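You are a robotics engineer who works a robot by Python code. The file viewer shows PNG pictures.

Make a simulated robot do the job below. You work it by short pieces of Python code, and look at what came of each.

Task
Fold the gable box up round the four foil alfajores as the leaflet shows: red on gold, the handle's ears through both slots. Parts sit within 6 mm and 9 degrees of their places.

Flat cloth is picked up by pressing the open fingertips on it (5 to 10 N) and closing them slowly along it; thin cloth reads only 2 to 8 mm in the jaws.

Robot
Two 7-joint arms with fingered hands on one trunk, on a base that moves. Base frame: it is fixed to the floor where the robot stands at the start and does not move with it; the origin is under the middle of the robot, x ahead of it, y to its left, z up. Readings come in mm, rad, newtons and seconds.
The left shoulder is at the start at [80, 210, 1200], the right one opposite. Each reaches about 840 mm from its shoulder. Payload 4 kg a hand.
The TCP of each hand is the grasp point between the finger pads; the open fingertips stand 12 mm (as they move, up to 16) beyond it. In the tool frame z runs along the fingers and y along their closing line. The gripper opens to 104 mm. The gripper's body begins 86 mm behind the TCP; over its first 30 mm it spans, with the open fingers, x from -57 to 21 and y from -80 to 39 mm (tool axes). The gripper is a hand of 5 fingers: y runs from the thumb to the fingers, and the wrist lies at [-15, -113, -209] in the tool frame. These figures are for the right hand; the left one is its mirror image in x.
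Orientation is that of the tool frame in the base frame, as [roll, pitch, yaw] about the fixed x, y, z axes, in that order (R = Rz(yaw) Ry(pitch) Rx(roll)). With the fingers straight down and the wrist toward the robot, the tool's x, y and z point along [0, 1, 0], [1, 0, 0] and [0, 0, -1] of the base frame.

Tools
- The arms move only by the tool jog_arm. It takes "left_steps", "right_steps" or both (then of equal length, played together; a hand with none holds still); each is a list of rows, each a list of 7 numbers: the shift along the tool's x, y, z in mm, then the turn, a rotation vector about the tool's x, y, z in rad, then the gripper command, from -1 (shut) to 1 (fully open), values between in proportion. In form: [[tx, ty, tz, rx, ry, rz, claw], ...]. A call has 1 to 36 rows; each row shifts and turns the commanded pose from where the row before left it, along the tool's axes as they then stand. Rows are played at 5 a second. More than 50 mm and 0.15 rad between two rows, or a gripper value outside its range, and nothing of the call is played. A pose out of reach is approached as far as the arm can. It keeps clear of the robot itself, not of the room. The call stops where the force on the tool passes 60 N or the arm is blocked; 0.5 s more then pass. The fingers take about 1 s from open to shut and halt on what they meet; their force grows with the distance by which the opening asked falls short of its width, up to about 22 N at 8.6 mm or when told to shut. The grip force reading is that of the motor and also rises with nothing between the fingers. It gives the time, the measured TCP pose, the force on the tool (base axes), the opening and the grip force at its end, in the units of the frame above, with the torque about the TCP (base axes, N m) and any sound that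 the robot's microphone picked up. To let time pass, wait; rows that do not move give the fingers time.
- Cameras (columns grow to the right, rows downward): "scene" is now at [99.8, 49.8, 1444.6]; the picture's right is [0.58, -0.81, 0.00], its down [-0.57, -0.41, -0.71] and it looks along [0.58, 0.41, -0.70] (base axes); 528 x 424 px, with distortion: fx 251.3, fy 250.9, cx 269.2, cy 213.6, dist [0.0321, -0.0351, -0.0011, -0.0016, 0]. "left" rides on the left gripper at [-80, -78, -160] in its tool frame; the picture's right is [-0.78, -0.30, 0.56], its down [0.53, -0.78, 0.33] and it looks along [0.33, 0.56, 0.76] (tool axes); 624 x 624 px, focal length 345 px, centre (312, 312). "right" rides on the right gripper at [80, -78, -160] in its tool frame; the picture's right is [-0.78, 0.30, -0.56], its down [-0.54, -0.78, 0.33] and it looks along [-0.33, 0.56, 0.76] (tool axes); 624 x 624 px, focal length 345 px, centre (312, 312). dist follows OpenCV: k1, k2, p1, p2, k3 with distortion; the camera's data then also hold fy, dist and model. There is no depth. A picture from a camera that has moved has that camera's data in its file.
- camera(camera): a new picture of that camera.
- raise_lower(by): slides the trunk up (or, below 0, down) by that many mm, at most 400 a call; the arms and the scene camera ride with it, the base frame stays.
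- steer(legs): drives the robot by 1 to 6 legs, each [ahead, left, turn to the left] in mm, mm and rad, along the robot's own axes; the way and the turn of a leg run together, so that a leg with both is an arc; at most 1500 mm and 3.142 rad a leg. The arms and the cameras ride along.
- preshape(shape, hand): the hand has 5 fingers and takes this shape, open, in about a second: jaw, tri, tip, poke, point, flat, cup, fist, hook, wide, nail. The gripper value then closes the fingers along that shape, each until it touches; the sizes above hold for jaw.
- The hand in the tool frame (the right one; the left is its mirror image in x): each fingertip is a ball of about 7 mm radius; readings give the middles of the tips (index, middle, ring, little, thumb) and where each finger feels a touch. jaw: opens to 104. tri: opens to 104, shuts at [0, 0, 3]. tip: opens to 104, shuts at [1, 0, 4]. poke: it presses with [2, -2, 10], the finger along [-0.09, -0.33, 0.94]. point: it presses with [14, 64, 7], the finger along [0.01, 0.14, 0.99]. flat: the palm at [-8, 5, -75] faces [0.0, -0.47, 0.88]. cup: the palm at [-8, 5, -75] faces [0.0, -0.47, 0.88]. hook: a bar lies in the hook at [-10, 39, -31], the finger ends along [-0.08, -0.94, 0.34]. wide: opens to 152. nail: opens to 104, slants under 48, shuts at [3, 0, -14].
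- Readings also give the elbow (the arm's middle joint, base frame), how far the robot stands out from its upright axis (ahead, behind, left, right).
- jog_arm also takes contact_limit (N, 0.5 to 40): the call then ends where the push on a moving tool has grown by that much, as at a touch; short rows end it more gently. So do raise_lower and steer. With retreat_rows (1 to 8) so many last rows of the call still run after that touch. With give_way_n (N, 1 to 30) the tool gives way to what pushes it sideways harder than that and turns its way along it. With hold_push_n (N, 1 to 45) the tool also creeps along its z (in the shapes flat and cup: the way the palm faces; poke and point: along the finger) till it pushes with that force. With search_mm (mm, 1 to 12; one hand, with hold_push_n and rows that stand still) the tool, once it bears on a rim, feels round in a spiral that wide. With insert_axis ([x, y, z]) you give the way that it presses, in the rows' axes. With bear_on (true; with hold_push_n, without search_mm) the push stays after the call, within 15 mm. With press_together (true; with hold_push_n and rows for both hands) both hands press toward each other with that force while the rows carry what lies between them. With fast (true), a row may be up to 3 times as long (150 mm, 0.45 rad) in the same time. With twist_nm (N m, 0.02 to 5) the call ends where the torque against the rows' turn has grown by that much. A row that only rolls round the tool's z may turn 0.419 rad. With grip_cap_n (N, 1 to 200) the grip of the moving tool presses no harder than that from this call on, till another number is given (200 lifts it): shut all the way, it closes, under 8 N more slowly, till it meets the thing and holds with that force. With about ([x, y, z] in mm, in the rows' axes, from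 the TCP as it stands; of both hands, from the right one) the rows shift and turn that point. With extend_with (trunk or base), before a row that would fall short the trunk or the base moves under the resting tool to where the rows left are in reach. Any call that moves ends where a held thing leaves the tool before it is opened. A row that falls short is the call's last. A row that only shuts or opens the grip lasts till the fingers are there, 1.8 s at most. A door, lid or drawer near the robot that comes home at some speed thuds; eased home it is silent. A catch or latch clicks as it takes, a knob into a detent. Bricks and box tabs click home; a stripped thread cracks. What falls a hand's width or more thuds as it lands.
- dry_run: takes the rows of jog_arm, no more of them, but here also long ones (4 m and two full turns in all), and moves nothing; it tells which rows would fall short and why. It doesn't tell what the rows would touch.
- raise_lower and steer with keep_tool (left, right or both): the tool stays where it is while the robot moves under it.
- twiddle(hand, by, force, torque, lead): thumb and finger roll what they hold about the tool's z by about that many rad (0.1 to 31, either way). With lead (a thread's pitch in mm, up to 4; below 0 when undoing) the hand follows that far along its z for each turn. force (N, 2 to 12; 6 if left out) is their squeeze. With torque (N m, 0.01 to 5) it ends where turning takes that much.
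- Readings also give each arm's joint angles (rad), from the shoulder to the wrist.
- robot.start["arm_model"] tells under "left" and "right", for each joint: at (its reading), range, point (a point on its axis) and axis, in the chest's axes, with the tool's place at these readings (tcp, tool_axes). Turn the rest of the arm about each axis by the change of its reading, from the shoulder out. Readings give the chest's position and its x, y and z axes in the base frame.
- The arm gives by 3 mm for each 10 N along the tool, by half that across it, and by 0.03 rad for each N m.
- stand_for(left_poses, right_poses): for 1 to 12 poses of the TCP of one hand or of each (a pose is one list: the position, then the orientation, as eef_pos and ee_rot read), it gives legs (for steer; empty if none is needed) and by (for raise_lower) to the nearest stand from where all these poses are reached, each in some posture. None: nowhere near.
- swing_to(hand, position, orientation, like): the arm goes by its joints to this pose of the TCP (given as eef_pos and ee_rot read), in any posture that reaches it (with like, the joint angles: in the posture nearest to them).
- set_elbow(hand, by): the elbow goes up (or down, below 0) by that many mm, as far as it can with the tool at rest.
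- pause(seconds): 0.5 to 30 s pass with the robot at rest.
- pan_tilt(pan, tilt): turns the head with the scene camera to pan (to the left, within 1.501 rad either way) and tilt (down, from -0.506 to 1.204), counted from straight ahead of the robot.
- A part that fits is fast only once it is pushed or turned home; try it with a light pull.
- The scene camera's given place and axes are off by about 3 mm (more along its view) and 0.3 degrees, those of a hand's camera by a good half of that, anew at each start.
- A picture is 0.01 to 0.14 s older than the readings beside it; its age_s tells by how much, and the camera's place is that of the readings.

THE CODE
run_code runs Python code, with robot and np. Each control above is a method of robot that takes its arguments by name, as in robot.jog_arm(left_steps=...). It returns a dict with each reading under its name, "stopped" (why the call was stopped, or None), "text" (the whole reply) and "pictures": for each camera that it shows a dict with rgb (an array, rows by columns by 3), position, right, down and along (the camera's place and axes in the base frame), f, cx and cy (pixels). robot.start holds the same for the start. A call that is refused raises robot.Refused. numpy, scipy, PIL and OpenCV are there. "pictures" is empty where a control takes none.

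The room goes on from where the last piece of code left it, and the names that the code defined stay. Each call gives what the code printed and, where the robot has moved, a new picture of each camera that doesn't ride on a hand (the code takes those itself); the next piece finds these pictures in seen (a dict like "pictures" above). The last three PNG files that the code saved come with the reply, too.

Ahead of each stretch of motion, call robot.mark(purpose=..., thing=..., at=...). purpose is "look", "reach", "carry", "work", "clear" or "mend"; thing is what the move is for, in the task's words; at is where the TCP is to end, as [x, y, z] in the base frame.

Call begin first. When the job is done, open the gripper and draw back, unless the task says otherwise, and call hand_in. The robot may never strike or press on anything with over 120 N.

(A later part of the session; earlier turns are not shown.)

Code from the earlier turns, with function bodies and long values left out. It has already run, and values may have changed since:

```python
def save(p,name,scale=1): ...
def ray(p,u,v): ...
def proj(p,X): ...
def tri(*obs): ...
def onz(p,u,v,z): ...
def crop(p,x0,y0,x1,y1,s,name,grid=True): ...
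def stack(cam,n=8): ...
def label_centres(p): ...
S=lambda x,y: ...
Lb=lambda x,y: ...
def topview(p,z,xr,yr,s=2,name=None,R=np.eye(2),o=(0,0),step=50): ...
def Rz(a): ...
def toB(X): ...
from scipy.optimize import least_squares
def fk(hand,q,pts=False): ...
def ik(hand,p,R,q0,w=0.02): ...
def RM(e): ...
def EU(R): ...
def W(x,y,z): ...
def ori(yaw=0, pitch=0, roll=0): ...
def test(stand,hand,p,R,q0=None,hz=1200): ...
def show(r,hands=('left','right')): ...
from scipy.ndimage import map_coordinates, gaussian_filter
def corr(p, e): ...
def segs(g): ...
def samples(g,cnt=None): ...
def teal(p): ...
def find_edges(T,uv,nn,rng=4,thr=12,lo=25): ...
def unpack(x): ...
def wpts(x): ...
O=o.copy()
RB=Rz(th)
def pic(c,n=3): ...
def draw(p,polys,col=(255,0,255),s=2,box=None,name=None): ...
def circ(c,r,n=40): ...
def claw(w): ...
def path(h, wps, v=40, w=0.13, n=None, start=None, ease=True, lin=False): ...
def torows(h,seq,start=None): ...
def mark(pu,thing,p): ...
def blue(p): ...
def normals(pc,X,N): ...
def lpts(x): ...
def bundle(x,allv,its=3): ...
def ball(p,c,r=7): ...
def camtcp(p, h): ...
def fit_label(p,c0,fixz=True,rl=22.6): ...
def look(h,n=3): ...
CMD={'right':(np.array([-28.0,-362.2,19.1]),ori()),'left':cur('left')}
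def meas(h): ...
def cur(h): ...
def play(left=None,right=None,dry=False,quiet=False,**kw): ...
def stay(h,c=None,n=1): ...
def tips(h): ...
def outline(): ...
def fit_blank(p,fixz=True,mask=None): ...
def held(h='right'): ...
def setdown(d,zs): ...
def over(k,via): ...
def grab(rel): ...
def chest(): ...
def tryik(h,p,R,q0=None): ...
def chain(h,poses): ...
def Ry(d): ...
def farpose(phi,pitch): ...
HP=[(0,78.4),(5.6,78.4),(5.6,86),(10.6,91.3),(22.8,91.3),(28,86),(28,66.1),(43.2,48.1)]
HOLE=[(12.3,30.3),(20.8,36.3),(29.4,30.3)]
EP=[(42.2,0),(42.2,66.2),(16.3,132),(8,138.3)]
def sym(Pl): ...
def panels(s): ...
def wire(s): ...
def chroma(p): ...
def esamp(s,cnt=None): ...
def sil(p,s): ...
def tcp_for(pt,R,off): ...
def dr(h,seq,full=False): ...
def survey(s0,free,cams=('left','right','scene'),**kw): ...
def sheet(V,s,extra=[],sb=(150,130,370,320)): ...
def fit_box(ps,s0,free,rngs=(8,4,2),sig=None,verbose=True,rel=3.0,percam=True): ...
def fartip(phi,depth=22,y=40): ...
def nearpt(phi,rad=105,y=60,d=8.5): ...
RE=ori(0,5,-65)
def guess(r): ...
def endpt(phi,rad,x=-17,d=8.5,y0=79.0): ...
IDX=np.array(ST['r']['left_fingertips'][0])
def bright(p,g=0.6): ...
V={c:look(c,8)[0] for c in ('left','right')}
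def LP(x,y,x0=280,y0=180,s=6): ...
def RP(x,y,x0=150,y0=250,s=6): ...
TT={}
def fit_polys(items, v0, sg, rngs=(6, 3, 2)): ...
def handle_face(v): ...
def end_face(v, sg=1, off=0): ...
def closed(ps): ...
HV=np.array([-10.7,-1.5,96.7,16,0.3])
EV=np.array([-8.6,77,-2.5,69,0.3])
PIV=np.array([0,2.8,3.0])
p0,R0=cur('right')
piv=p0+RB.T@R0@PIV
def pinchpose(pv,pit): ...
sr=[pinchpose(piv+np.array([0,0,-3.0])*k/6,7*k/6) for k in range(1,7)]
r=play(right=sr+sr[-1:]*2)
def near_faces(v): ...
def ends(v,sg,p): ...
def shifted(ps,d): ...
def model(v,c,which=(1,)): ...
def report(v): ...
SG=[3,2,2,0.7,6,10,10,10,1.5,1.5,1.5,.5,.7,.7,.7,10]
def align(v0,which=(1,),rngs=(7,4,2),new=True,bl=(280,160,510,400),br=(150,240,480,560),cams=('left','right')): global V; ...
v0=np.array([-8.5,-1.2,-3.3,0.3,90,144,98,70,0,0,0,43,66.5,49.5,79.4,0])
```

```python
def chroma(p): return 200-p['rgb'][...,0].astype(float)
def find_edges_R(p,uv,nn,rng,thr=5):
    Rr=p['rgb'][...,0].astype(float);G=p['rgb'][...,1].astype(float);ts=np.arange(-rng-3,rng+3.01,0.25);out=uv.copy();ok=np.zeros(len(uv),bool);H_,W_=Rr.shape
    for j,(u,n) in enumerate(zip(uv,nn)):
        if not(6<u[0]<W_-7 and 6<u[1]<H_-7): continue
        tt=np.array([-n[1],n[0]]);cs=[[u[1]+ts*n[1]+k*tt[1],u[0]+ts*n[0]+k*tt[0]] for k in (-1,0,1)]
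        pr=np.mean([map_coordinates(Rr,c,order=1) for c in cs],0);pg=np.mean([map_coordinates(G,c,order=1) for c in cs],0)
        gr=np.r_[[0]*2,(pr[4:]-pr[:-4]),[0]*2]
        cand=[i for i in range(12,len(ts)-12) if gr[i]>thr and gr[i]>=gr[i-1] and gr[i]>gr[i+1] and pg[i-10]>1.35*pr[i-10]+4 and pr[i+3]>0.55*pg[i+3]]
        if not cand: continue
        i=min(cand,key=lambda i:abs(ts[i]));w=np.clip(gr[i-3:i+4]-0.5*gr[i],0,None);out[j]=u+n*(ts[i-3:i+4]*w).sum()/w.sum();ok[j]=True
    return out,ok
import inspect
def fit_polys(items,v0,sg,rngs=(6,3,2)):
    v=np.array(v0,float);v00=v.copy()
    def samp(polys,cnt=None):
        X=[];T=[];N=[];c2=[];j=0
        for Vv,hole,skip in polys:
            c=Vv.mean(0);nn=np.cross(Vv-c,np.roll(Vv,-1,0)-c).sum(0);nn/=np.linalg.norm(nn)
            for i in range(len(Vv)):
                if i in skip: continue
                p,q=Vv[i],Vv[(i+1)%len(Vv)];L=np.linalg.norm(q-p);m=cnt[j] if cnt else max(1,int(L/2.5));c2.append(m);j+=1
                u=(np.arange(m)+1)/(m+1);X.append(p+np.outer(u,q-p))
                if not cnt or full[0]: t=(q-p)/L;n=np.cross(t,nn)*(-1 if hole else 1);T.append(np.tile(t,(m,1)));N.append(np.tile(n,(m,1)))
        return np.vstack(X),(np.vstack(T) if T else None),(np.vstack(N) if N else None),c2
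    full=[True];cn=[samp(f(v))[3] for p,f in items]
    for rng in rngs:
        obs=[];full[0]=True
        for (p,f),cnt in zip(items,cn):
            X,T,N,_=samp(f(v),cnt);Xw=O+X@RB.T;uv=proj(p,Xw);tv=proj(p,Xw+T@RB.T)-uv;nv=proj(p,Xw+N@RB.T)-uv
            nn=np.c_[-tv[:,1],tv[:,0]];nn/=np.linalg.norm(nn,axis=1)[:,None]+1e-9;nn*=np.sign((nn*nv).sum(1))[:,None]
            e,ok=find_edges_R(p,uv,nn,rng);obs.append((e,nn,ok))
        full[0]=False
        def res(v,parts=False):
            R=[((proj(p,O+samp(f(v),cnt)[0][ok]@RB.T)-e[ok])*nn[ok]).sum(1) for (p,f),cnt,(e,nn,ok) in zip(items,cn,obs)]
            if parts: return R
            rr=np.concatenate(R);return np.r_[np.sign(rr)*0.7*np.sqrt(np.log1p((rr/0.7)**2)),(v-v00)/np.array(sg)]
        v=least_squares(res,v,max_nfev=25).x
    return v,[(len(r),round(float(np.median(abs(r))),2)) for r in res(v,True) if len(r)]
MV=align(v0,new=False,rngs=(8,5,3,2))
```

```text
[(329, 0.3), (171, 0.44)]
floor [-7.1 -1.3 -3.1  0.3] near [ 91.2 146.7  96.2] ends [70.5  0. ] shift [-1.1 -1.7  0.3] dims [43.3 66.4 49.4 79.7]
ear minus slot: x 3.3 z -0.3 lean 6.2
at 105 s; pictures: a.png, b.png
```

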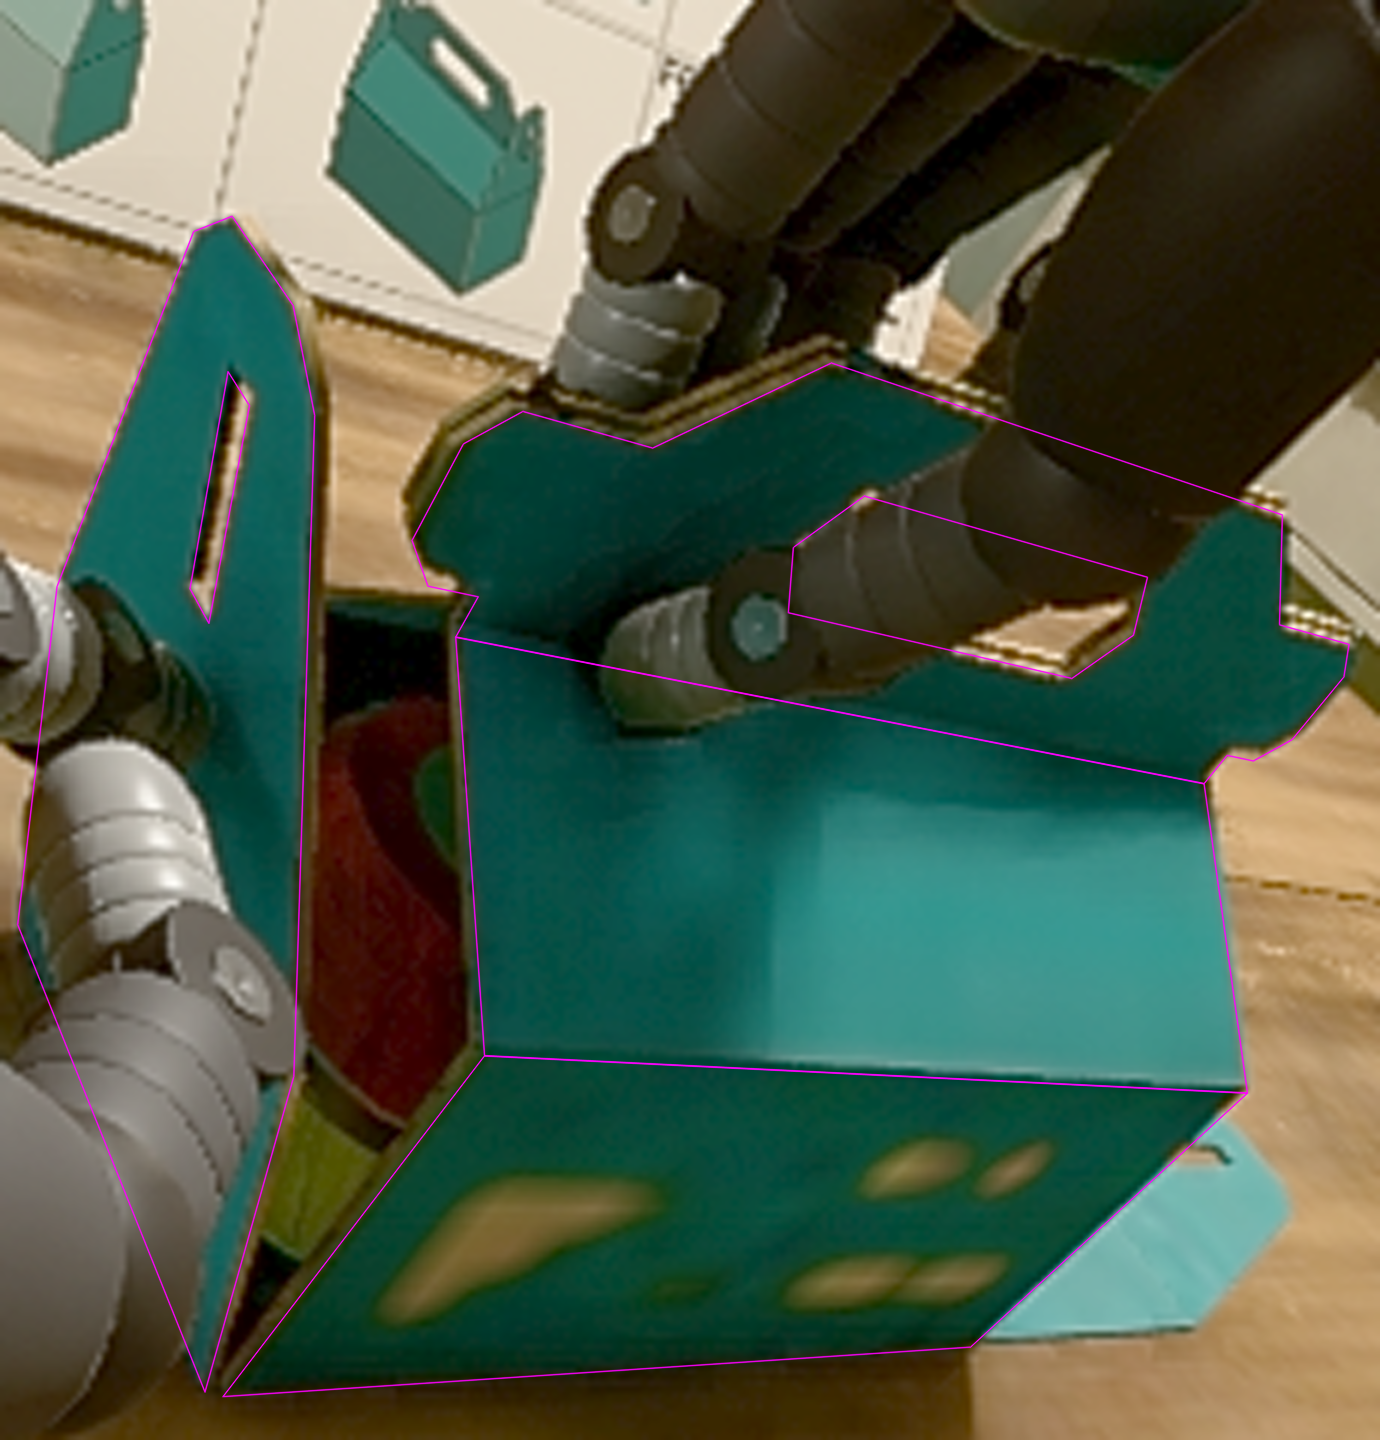

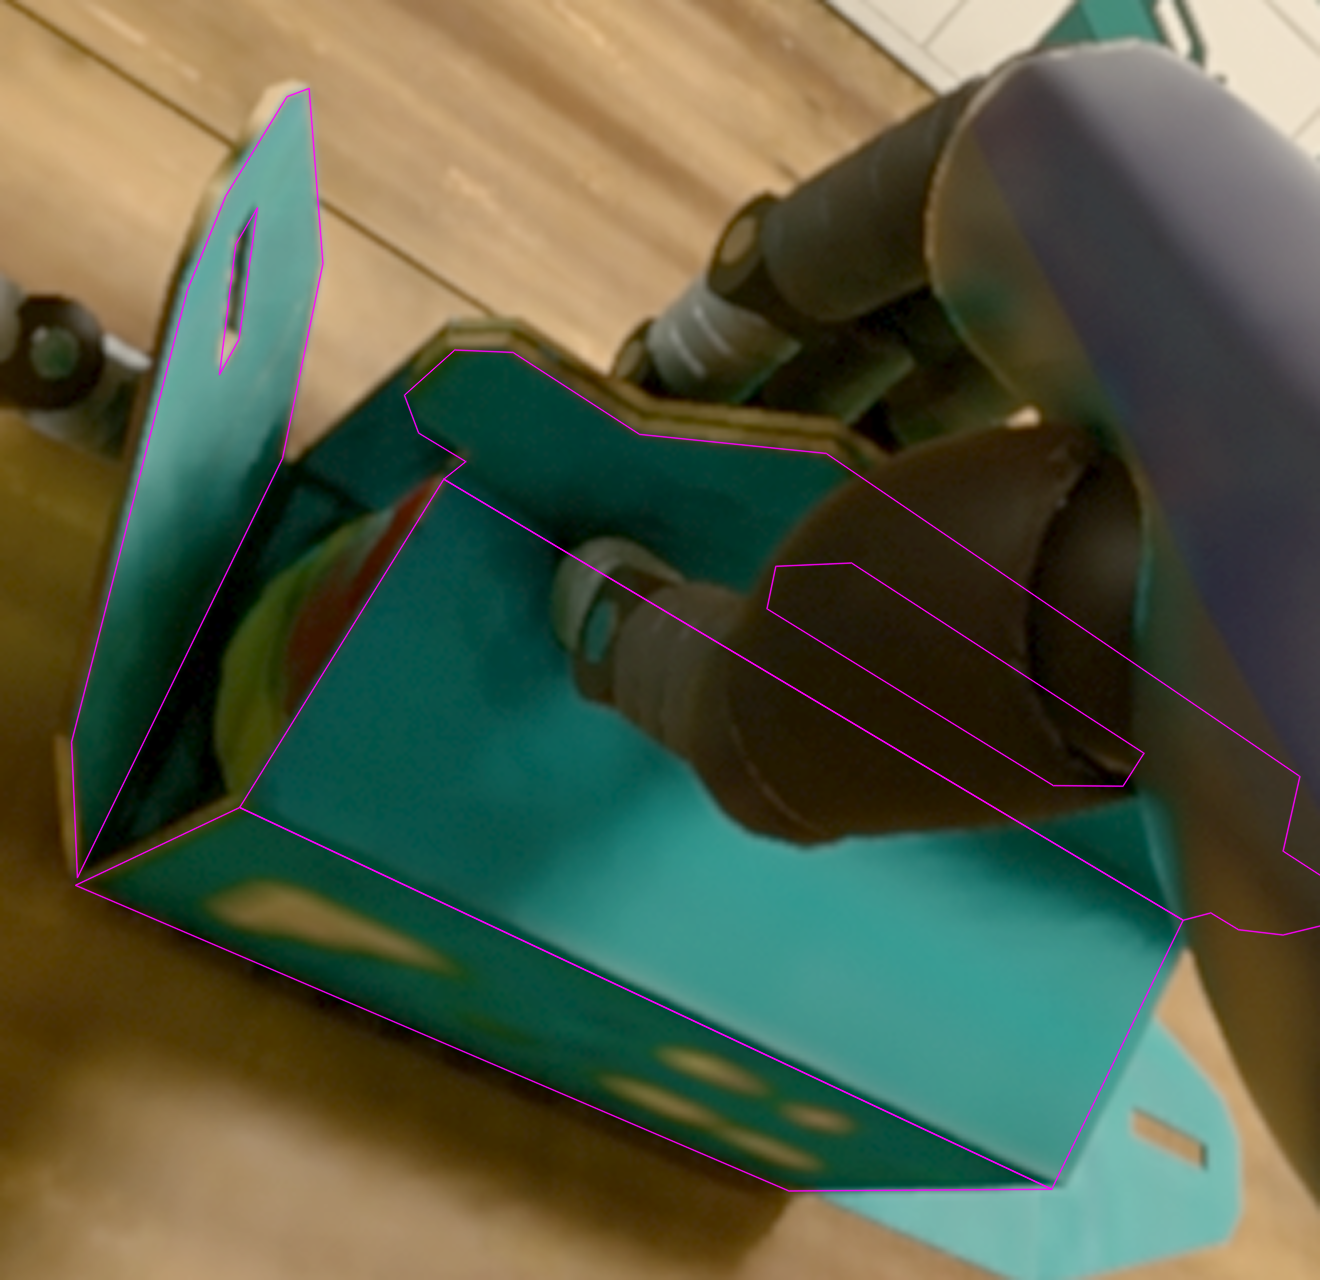

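```python
piv=piv+[0,0,-3.0]
sr=[pinchpose(piv+np.array([-2.0,0,0])*k/6,7+5*k/6) for k in range(1,7)]
sl=[(tcp_for(endpt(f,r_),RE,IDX),RE,1.) for f,r_ in zip(np.linspace(72,81,6),np.linspace(87,83,6))]
mark('work','left end wall of the gable box',sl[-1][0])
r=play(left=sl+sl[-1:]*2,right=sr);CMD['right']=sr[-1][:2];piv=piv+[-2,0,0];print(r['right_fingertips'],r.get('right_touch'),r.get('right_mean force'))
v0=MV.copy();v0[[4,5,6,7]]=[90,146,91,81.5];v0[8:11]=0
MV=align(v0,rngs=(8,5,3,2),bl=(270,160,500,400))
```

```text
t 106.7 stopped: None
  left B [-78.7 105.3  58.5] F [-0.7  0.7 -0.6] gap 96.0 gf 0.2 q [ 0.96 -0.05 -0.35  1.84  1.25 -1.54 -0.1 ]
  right B [-13.7  51.7  96.3] F [0.3 0.3 7.8] gap 10.6 gf 13.4 q [-0.08  1.22 -1.45  1.61  0.36 -1.7   1.53]
  left_touch [[-18.0, 67.9, 4.5], None, None, None, None]
  right_touch [[5.3, 7.7, 3.0], [-14.8, 12.5, 12.5], None, [-44.6, 10.7, -23.7], [3.1, -6.0, 9.4]]
   err left [-0.  -0.5 -0.9] [-0.3 -0.1  0.1]
   err right [0.2 0.2 5. ] [0.2 0.  0.3]
[[5.8, 12.3, 3.0], [-10.7, 15.0, 4.4], [-27.9, 16.7, -0.8], [-42.7, 11.5, -11.6], [-0.5, -3.8, 1.0]] [[5.3, 7.7, 3.0], [-14.8, 12.5, 12.5], None, [-44.6, 10.7, -23.7], [3.1, -6.0, 9.4]] [0.34, -0.1, 8.69]
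[(300, 0.3), (157, 0.49)]
floor [-7.5 -0.5 -3.4  0.3] near [ 90.7 148.7  87.7] ends [81.5  0. ] shift [-1.8 -1.9  1.9] dims [43.  66.5 49.4 79.9]
ear minus slot: x 1.3 z -1.5 lean -2.3
at 107 s; pictures: scene, a.png, b.png
```

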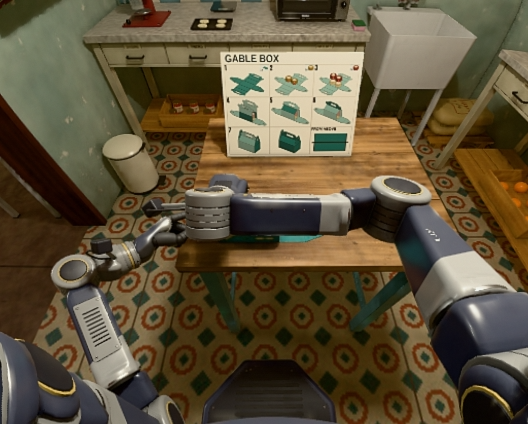

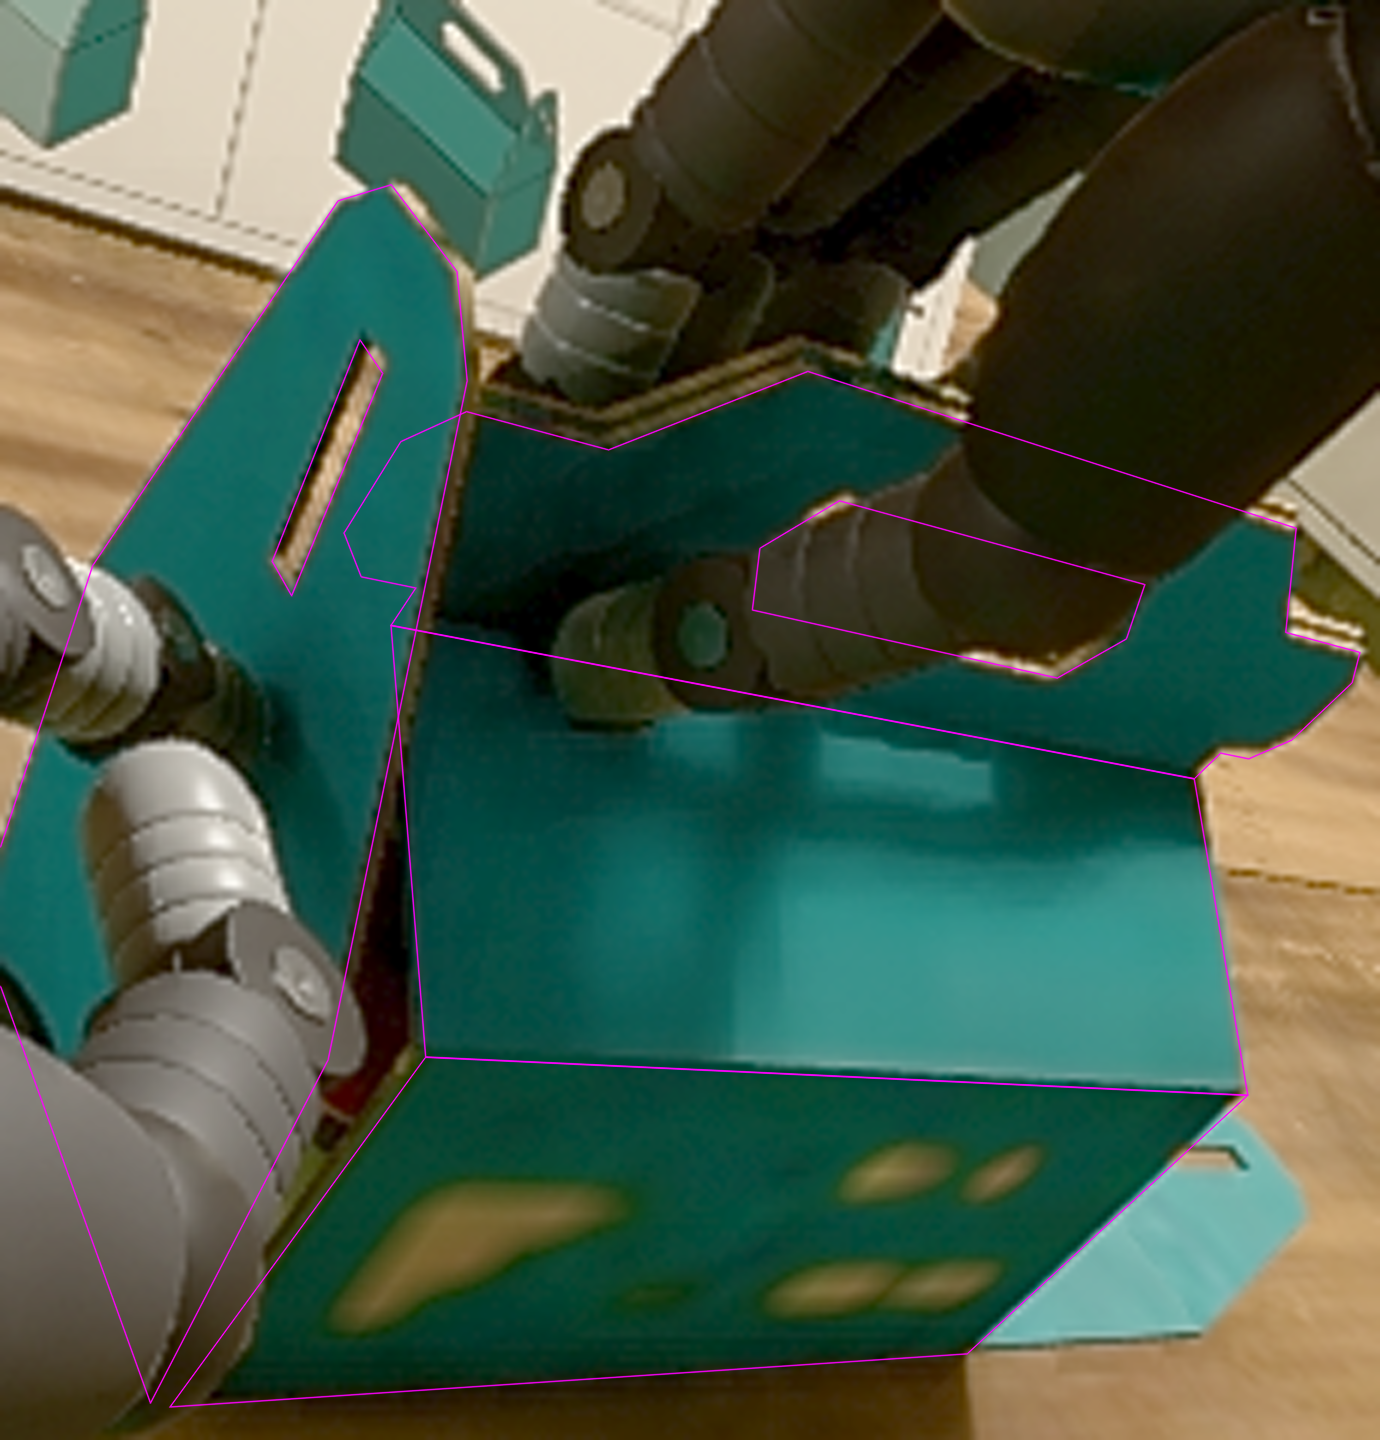

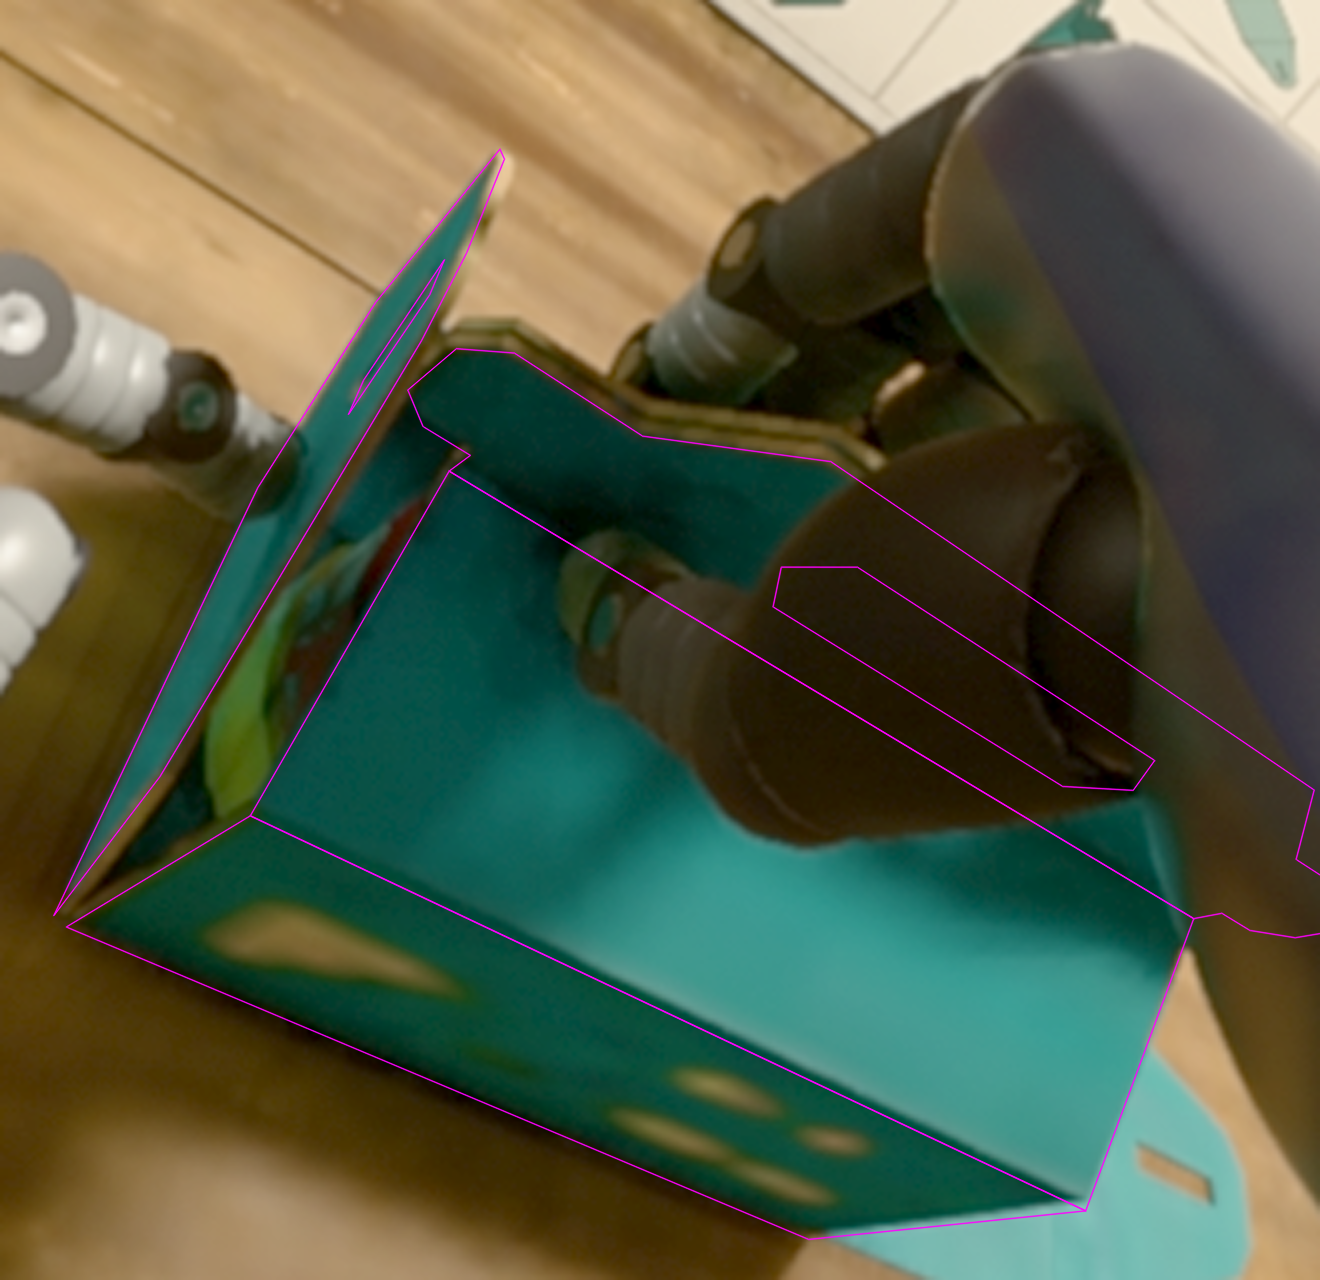

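```python
sr=[pinchpose(piv+np.array([-0.5,0,0]),12)];piv=piv+[-0.5,0,0]
sl=[(tcp_for(endpt(f,r_),RE,IDX),RE,1.) for f,r_ in zip(np.linspace(82,87,6),np.linspace(83,82,6))]
r=play(left=sl,right=sr,contact_limit=3);CMD['right']=sr[-1][:2];print(r['text'].split('\n')[0],r.get('left_touch'),tips('left')[0])
v0=MV.copy();v0[7]=86;v0[8:11]=0
MV=align(v0,rngs=(8,5,3,2),bl=(270,160,500,400))
draw(bright(V['left']),[],s=10,box=(290,170,400,290),name='c.png');
```

```text
t 108.6 stopped: stopped in row 6 (left hand): the force on the tool changed by as much as was asked; the commanded pose now lies on the row's line, as far along as the tool got
  left B [-79.7 101.1  59.9] F [-0.1  1.1 -0.4] gap 0.0 gf 0.1 q [ 0.96 -0.06 -0.35  1.86  1.24 -1.53 -0.1 ]
  right B [-15.6  51.4  97.4] F [-0.9  0.1  6. ] gap 9.1 gf 14.4 q [-0.08  1.23 -1.45  1.62  0.36 -1.71  1.52]
  left_touch [[-18.5, 68.5, 5.1], None, None, None, None]
  right_touch [[5.7, 7.7, 3.4], [-15.6, 11.0, 10.7], None, [-44.3, 9.7, -23.7], [2.5, -1.3, 5.6]]
   err left [-1.   3.9 -0.3] [ 0.1 -0.   0.2]
   err right [-1.2 -0.1  6.1] [ 0.1 -0.1  0.4]
clock: 108.6 [[-18.5, 68.5, 5.1], None, None, None, None] [-18.04  96.05  78.3 ]
[(274, 0.32), (161, 0.55)]
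floor [-7.4 -0.1 -1.4  0.2] near [ 90.5 145.9  87.4] ends [84.9  0. ] shift [-3.3 -1.6 -0.2] dims [42.8 66.8 49.3 80.1]
ear minus slot: x -0.2 z 0.7 lean -2.6
at 109 s; pictures: scene, a.png, b.png, c.png
```

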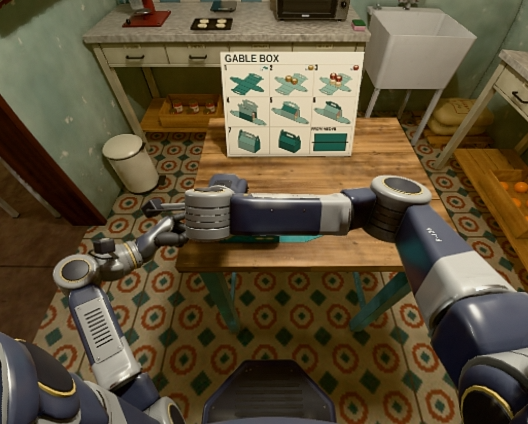

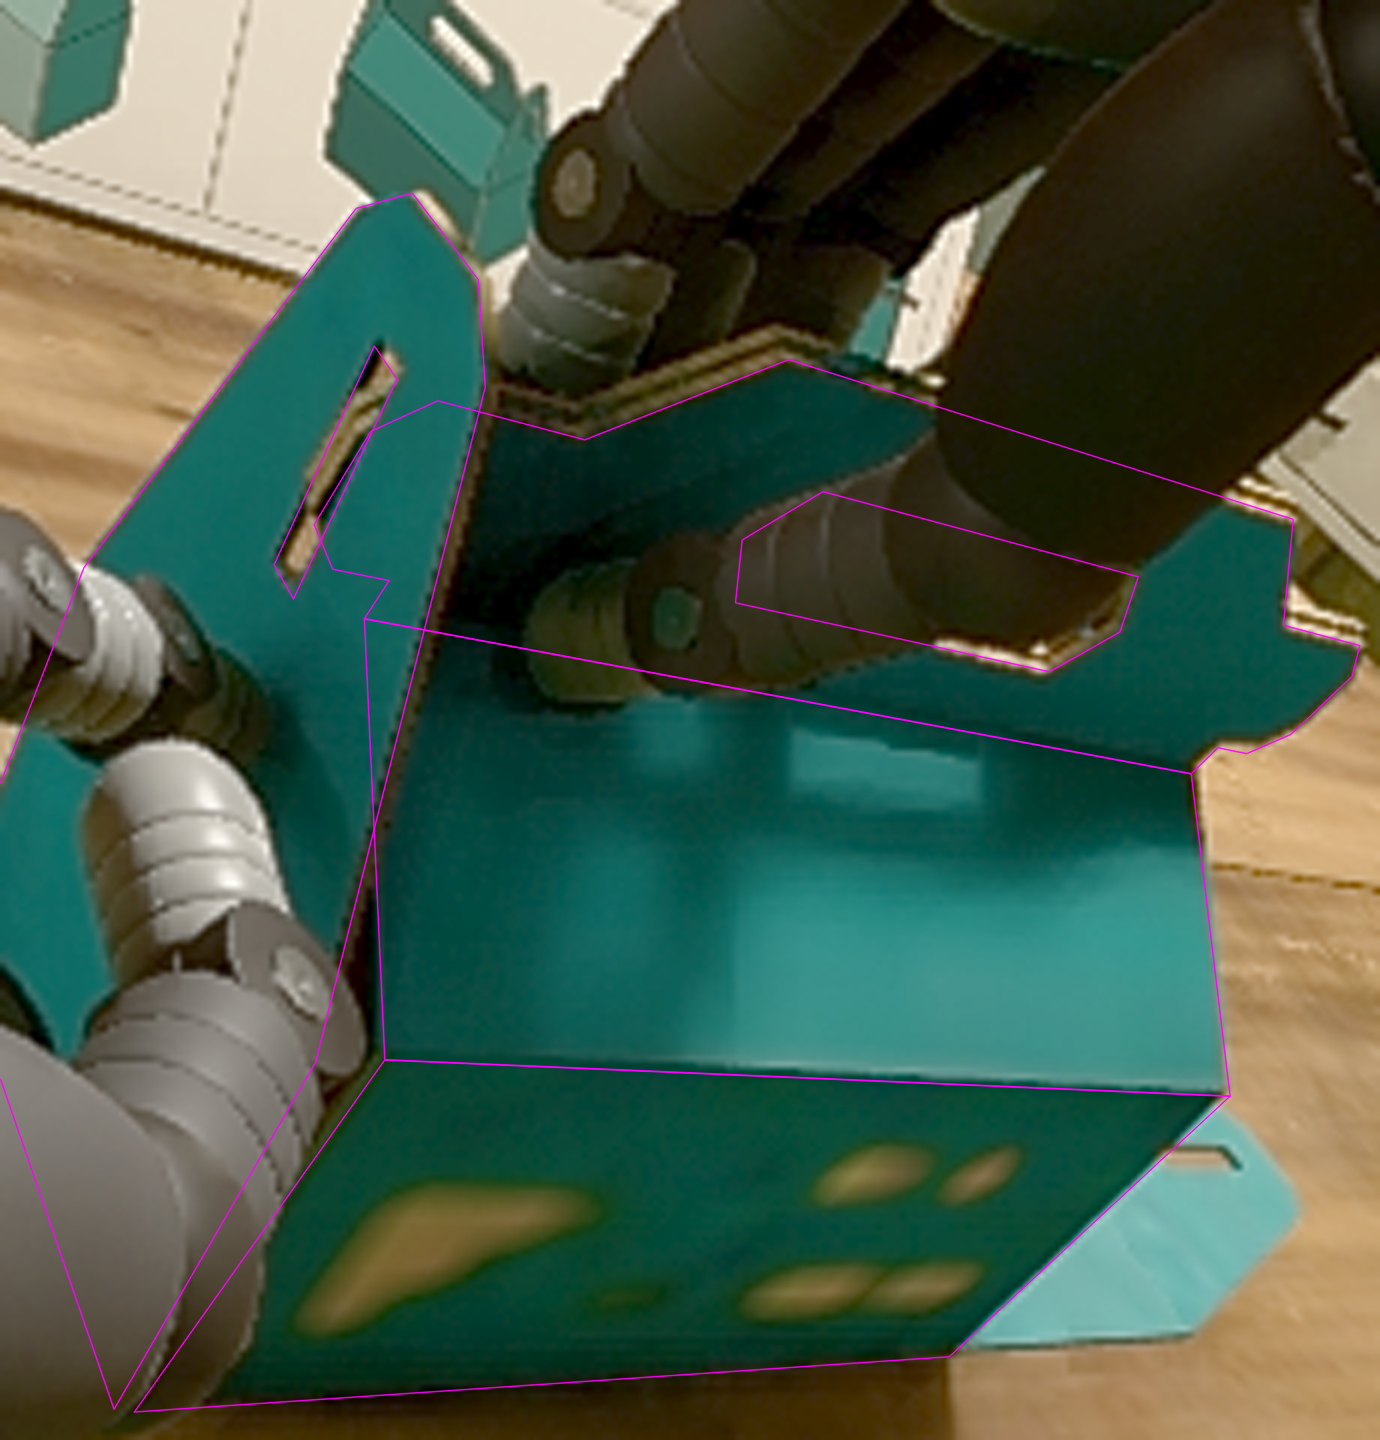

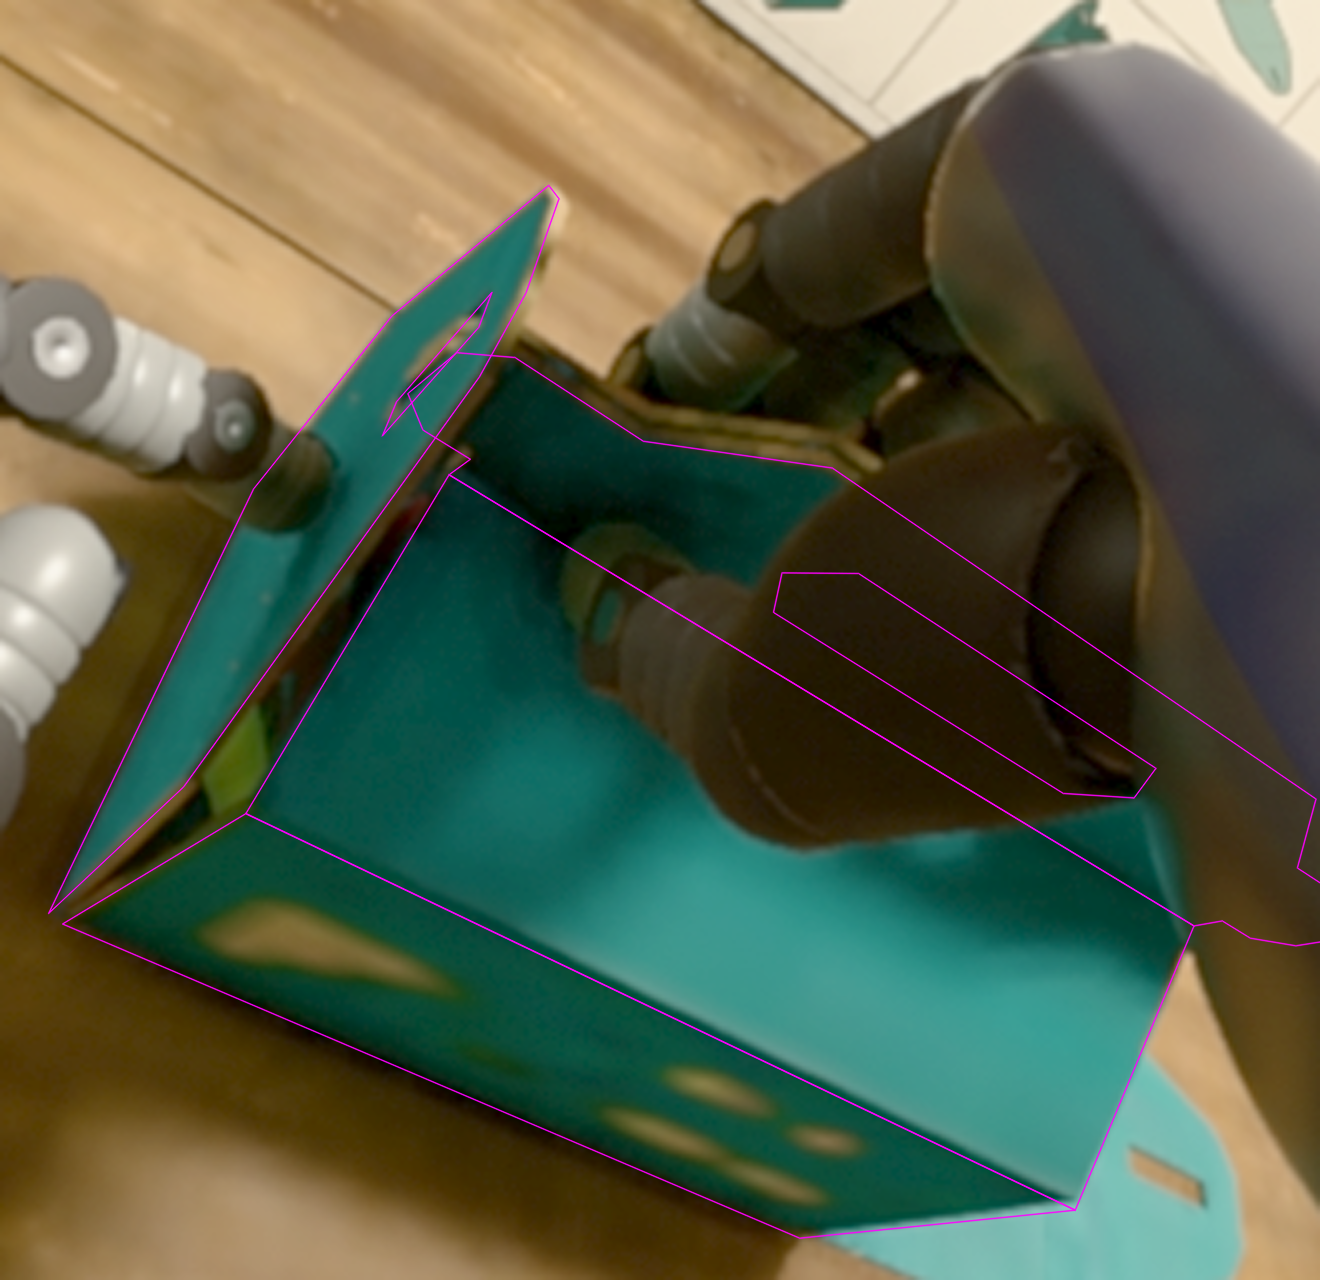

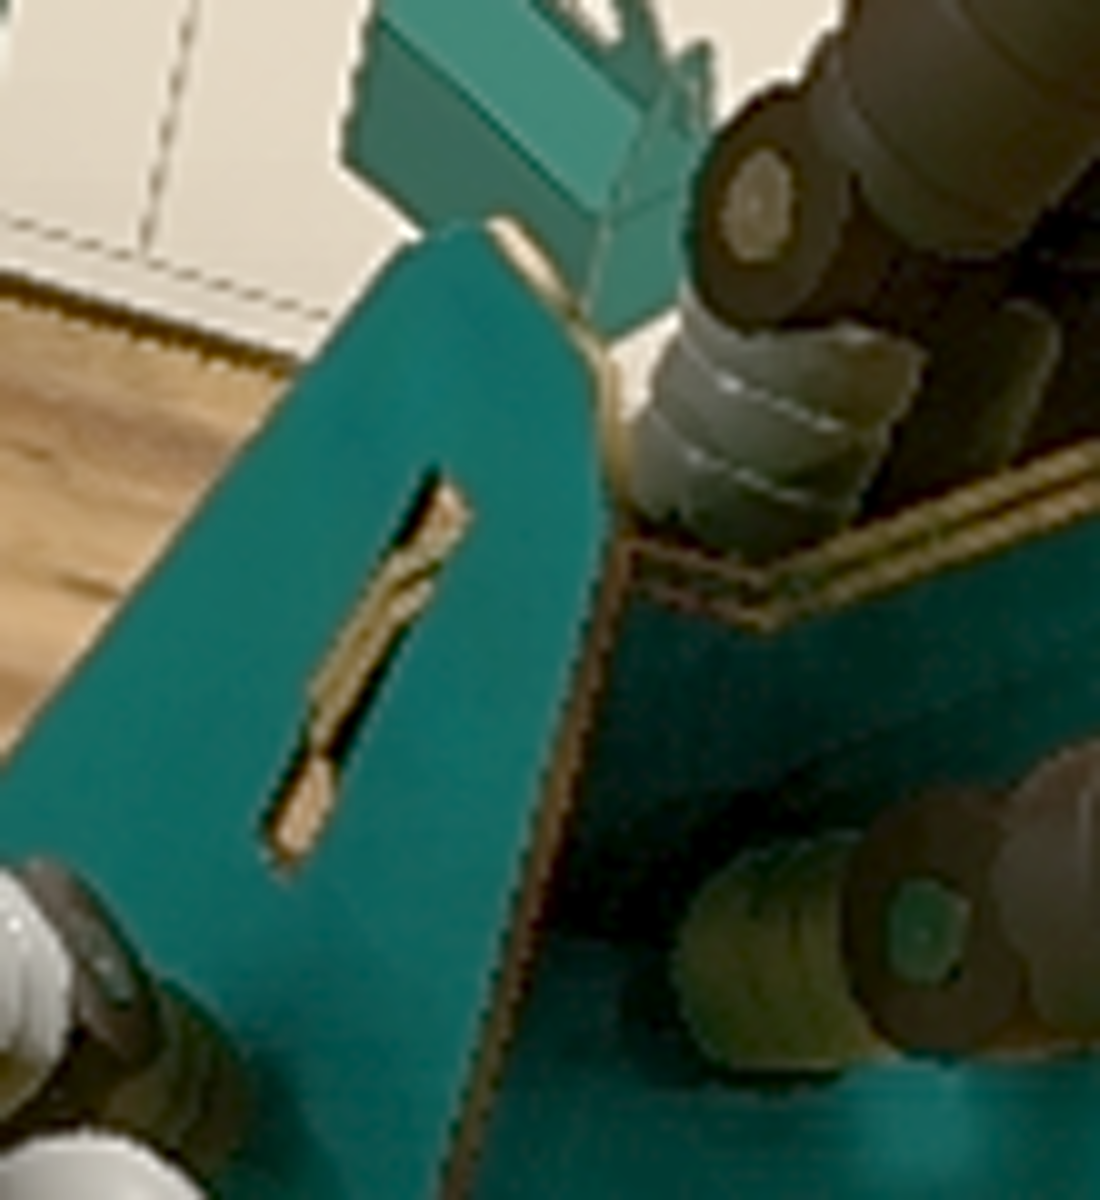

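```python
p0,R0=meas('left');CMD['left']=(p0,RE)
sl=[(p0+np.array([0,-k,0.08*k]),RE,1.) for k in (1.5,3,4.5,6,7.2,8.2)]
r=play(left=sl,contact_limit=8);print(r['text']);print(tips('left')[0])
v0=MV.copy();v0[7]=88;v0[8:11]=0
MV=align(v0,rngs=(8,5,3,2),bl=(270,160,500,400))
draw(bright(V['left']),[],s=10,box=(290,170,400,290),name='c.png');
```

```text
t 110.3 stopped: None
  left B [-80.3  93.5  62.4] F [ 0.1  2.4 -0.5] gap 95.8 gf 0.0 q [ 0.94 -0.08 -0.36  1.88  1.23 -1.51 -0.09]
  left_touch [[-17.3, 67.8, 4.7], None, None, None, None]
  right_touch [[5.6, 7.0, 2.2], [-13.9, 10.1, 9.4], None, [-45.2, 10.2, -23.4], [1.4, -1.0, 5.7]]
   err left [-0.6  0.6  1.8] [0.3 0.1 0.5]
clock: 110.3
left_eef_pos: [401.0, 614.9, 927.2]
left_ee_rot: [2.943, 1.122, 1.731]
left_force: [-0.7, 2.3, -0.5]
left_torque: [-0.08, 0.03, 0.2]
left_finger_gap: 95.8
left_finger_force: 0.0
left_shape: point
left_fingertips: [[-12.6, 62.6, -0.3], [9.6, -6.9, -57.9], [24.8, -9.5, -62.4], [37.4, -9.7, -66.0], [-17.4, 30.9, -26.9]]
left_touch: [[-17.3, 67.8, 4.7], -, -, -, -]
left_joint angles: [0.942, -0.082, -0.363, 1.878, 1.227, -1.51, -0.086]
left_elbow: [48.1, 528.3, 901.4]
right_eef_pos: [478.4, 596.7, 963.6]
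right_ee_rot: [2.93, -0.002, 1.908]
right_force: [0.1, -1.6, 6.5]
right_torque: [0.0, 0.04, 0.05]
right_finger_gap: 8.7
right_finger_force: 13.9
right_shape: jaw
right_fingertips: [[5.7, 10.9, 3.2], [-10.4, 12.7, 3.3], [-27.9, 16.7, -0.8], [-41.8, 9.1, -13.4], [0.7, -3.3, 1.0]]
right_touch: [[5.6, 7.0, 2.2], [-13.9, 10.1, 9.4], -, [-45.2, 10.2, -23.4], [1.4, -1.0, 5.7]]
right_joint angles: [-0.075, 1.227, -1.45, 1.618, 0.363, -1.709, 1.524]
right_elbow: [473.7, 265.2, 1095.5]
left joints allow a turn about the tool's z of: [2.967, -3.316]
trunk travel left (down, up): [-577.0, 263.0]
robot x, y, heading: [61.9, 342.6, 0.331]
stands out: [523.0, 270.0, 399.0, 278.0]
chest position: [62.7, 346.5, 1201.1]
chest axes: [[0.9451, 0.3269, -0.0016], [-0.3269, 0.9451, -0.0008], [0.0012, 0.0013, 1.0]]
head pan, tilt: [0.0, 0.922]
[-18.88  88.85  79.28]
[(236, 0.31), (133, 0.29)]
floor [-6.9 -1.6 -1.3  0. ] near [ 91.6 145.8  85.5] ends [89.4  0. ] shift [-1.5 -1.9  0.5] dims [43.5 66.7 49.2 80.7]
ear minus slot: x -0.2 z 0.5 lean -4.5
at 110 s; pictures: scene, a.png, b.png, c.png
```

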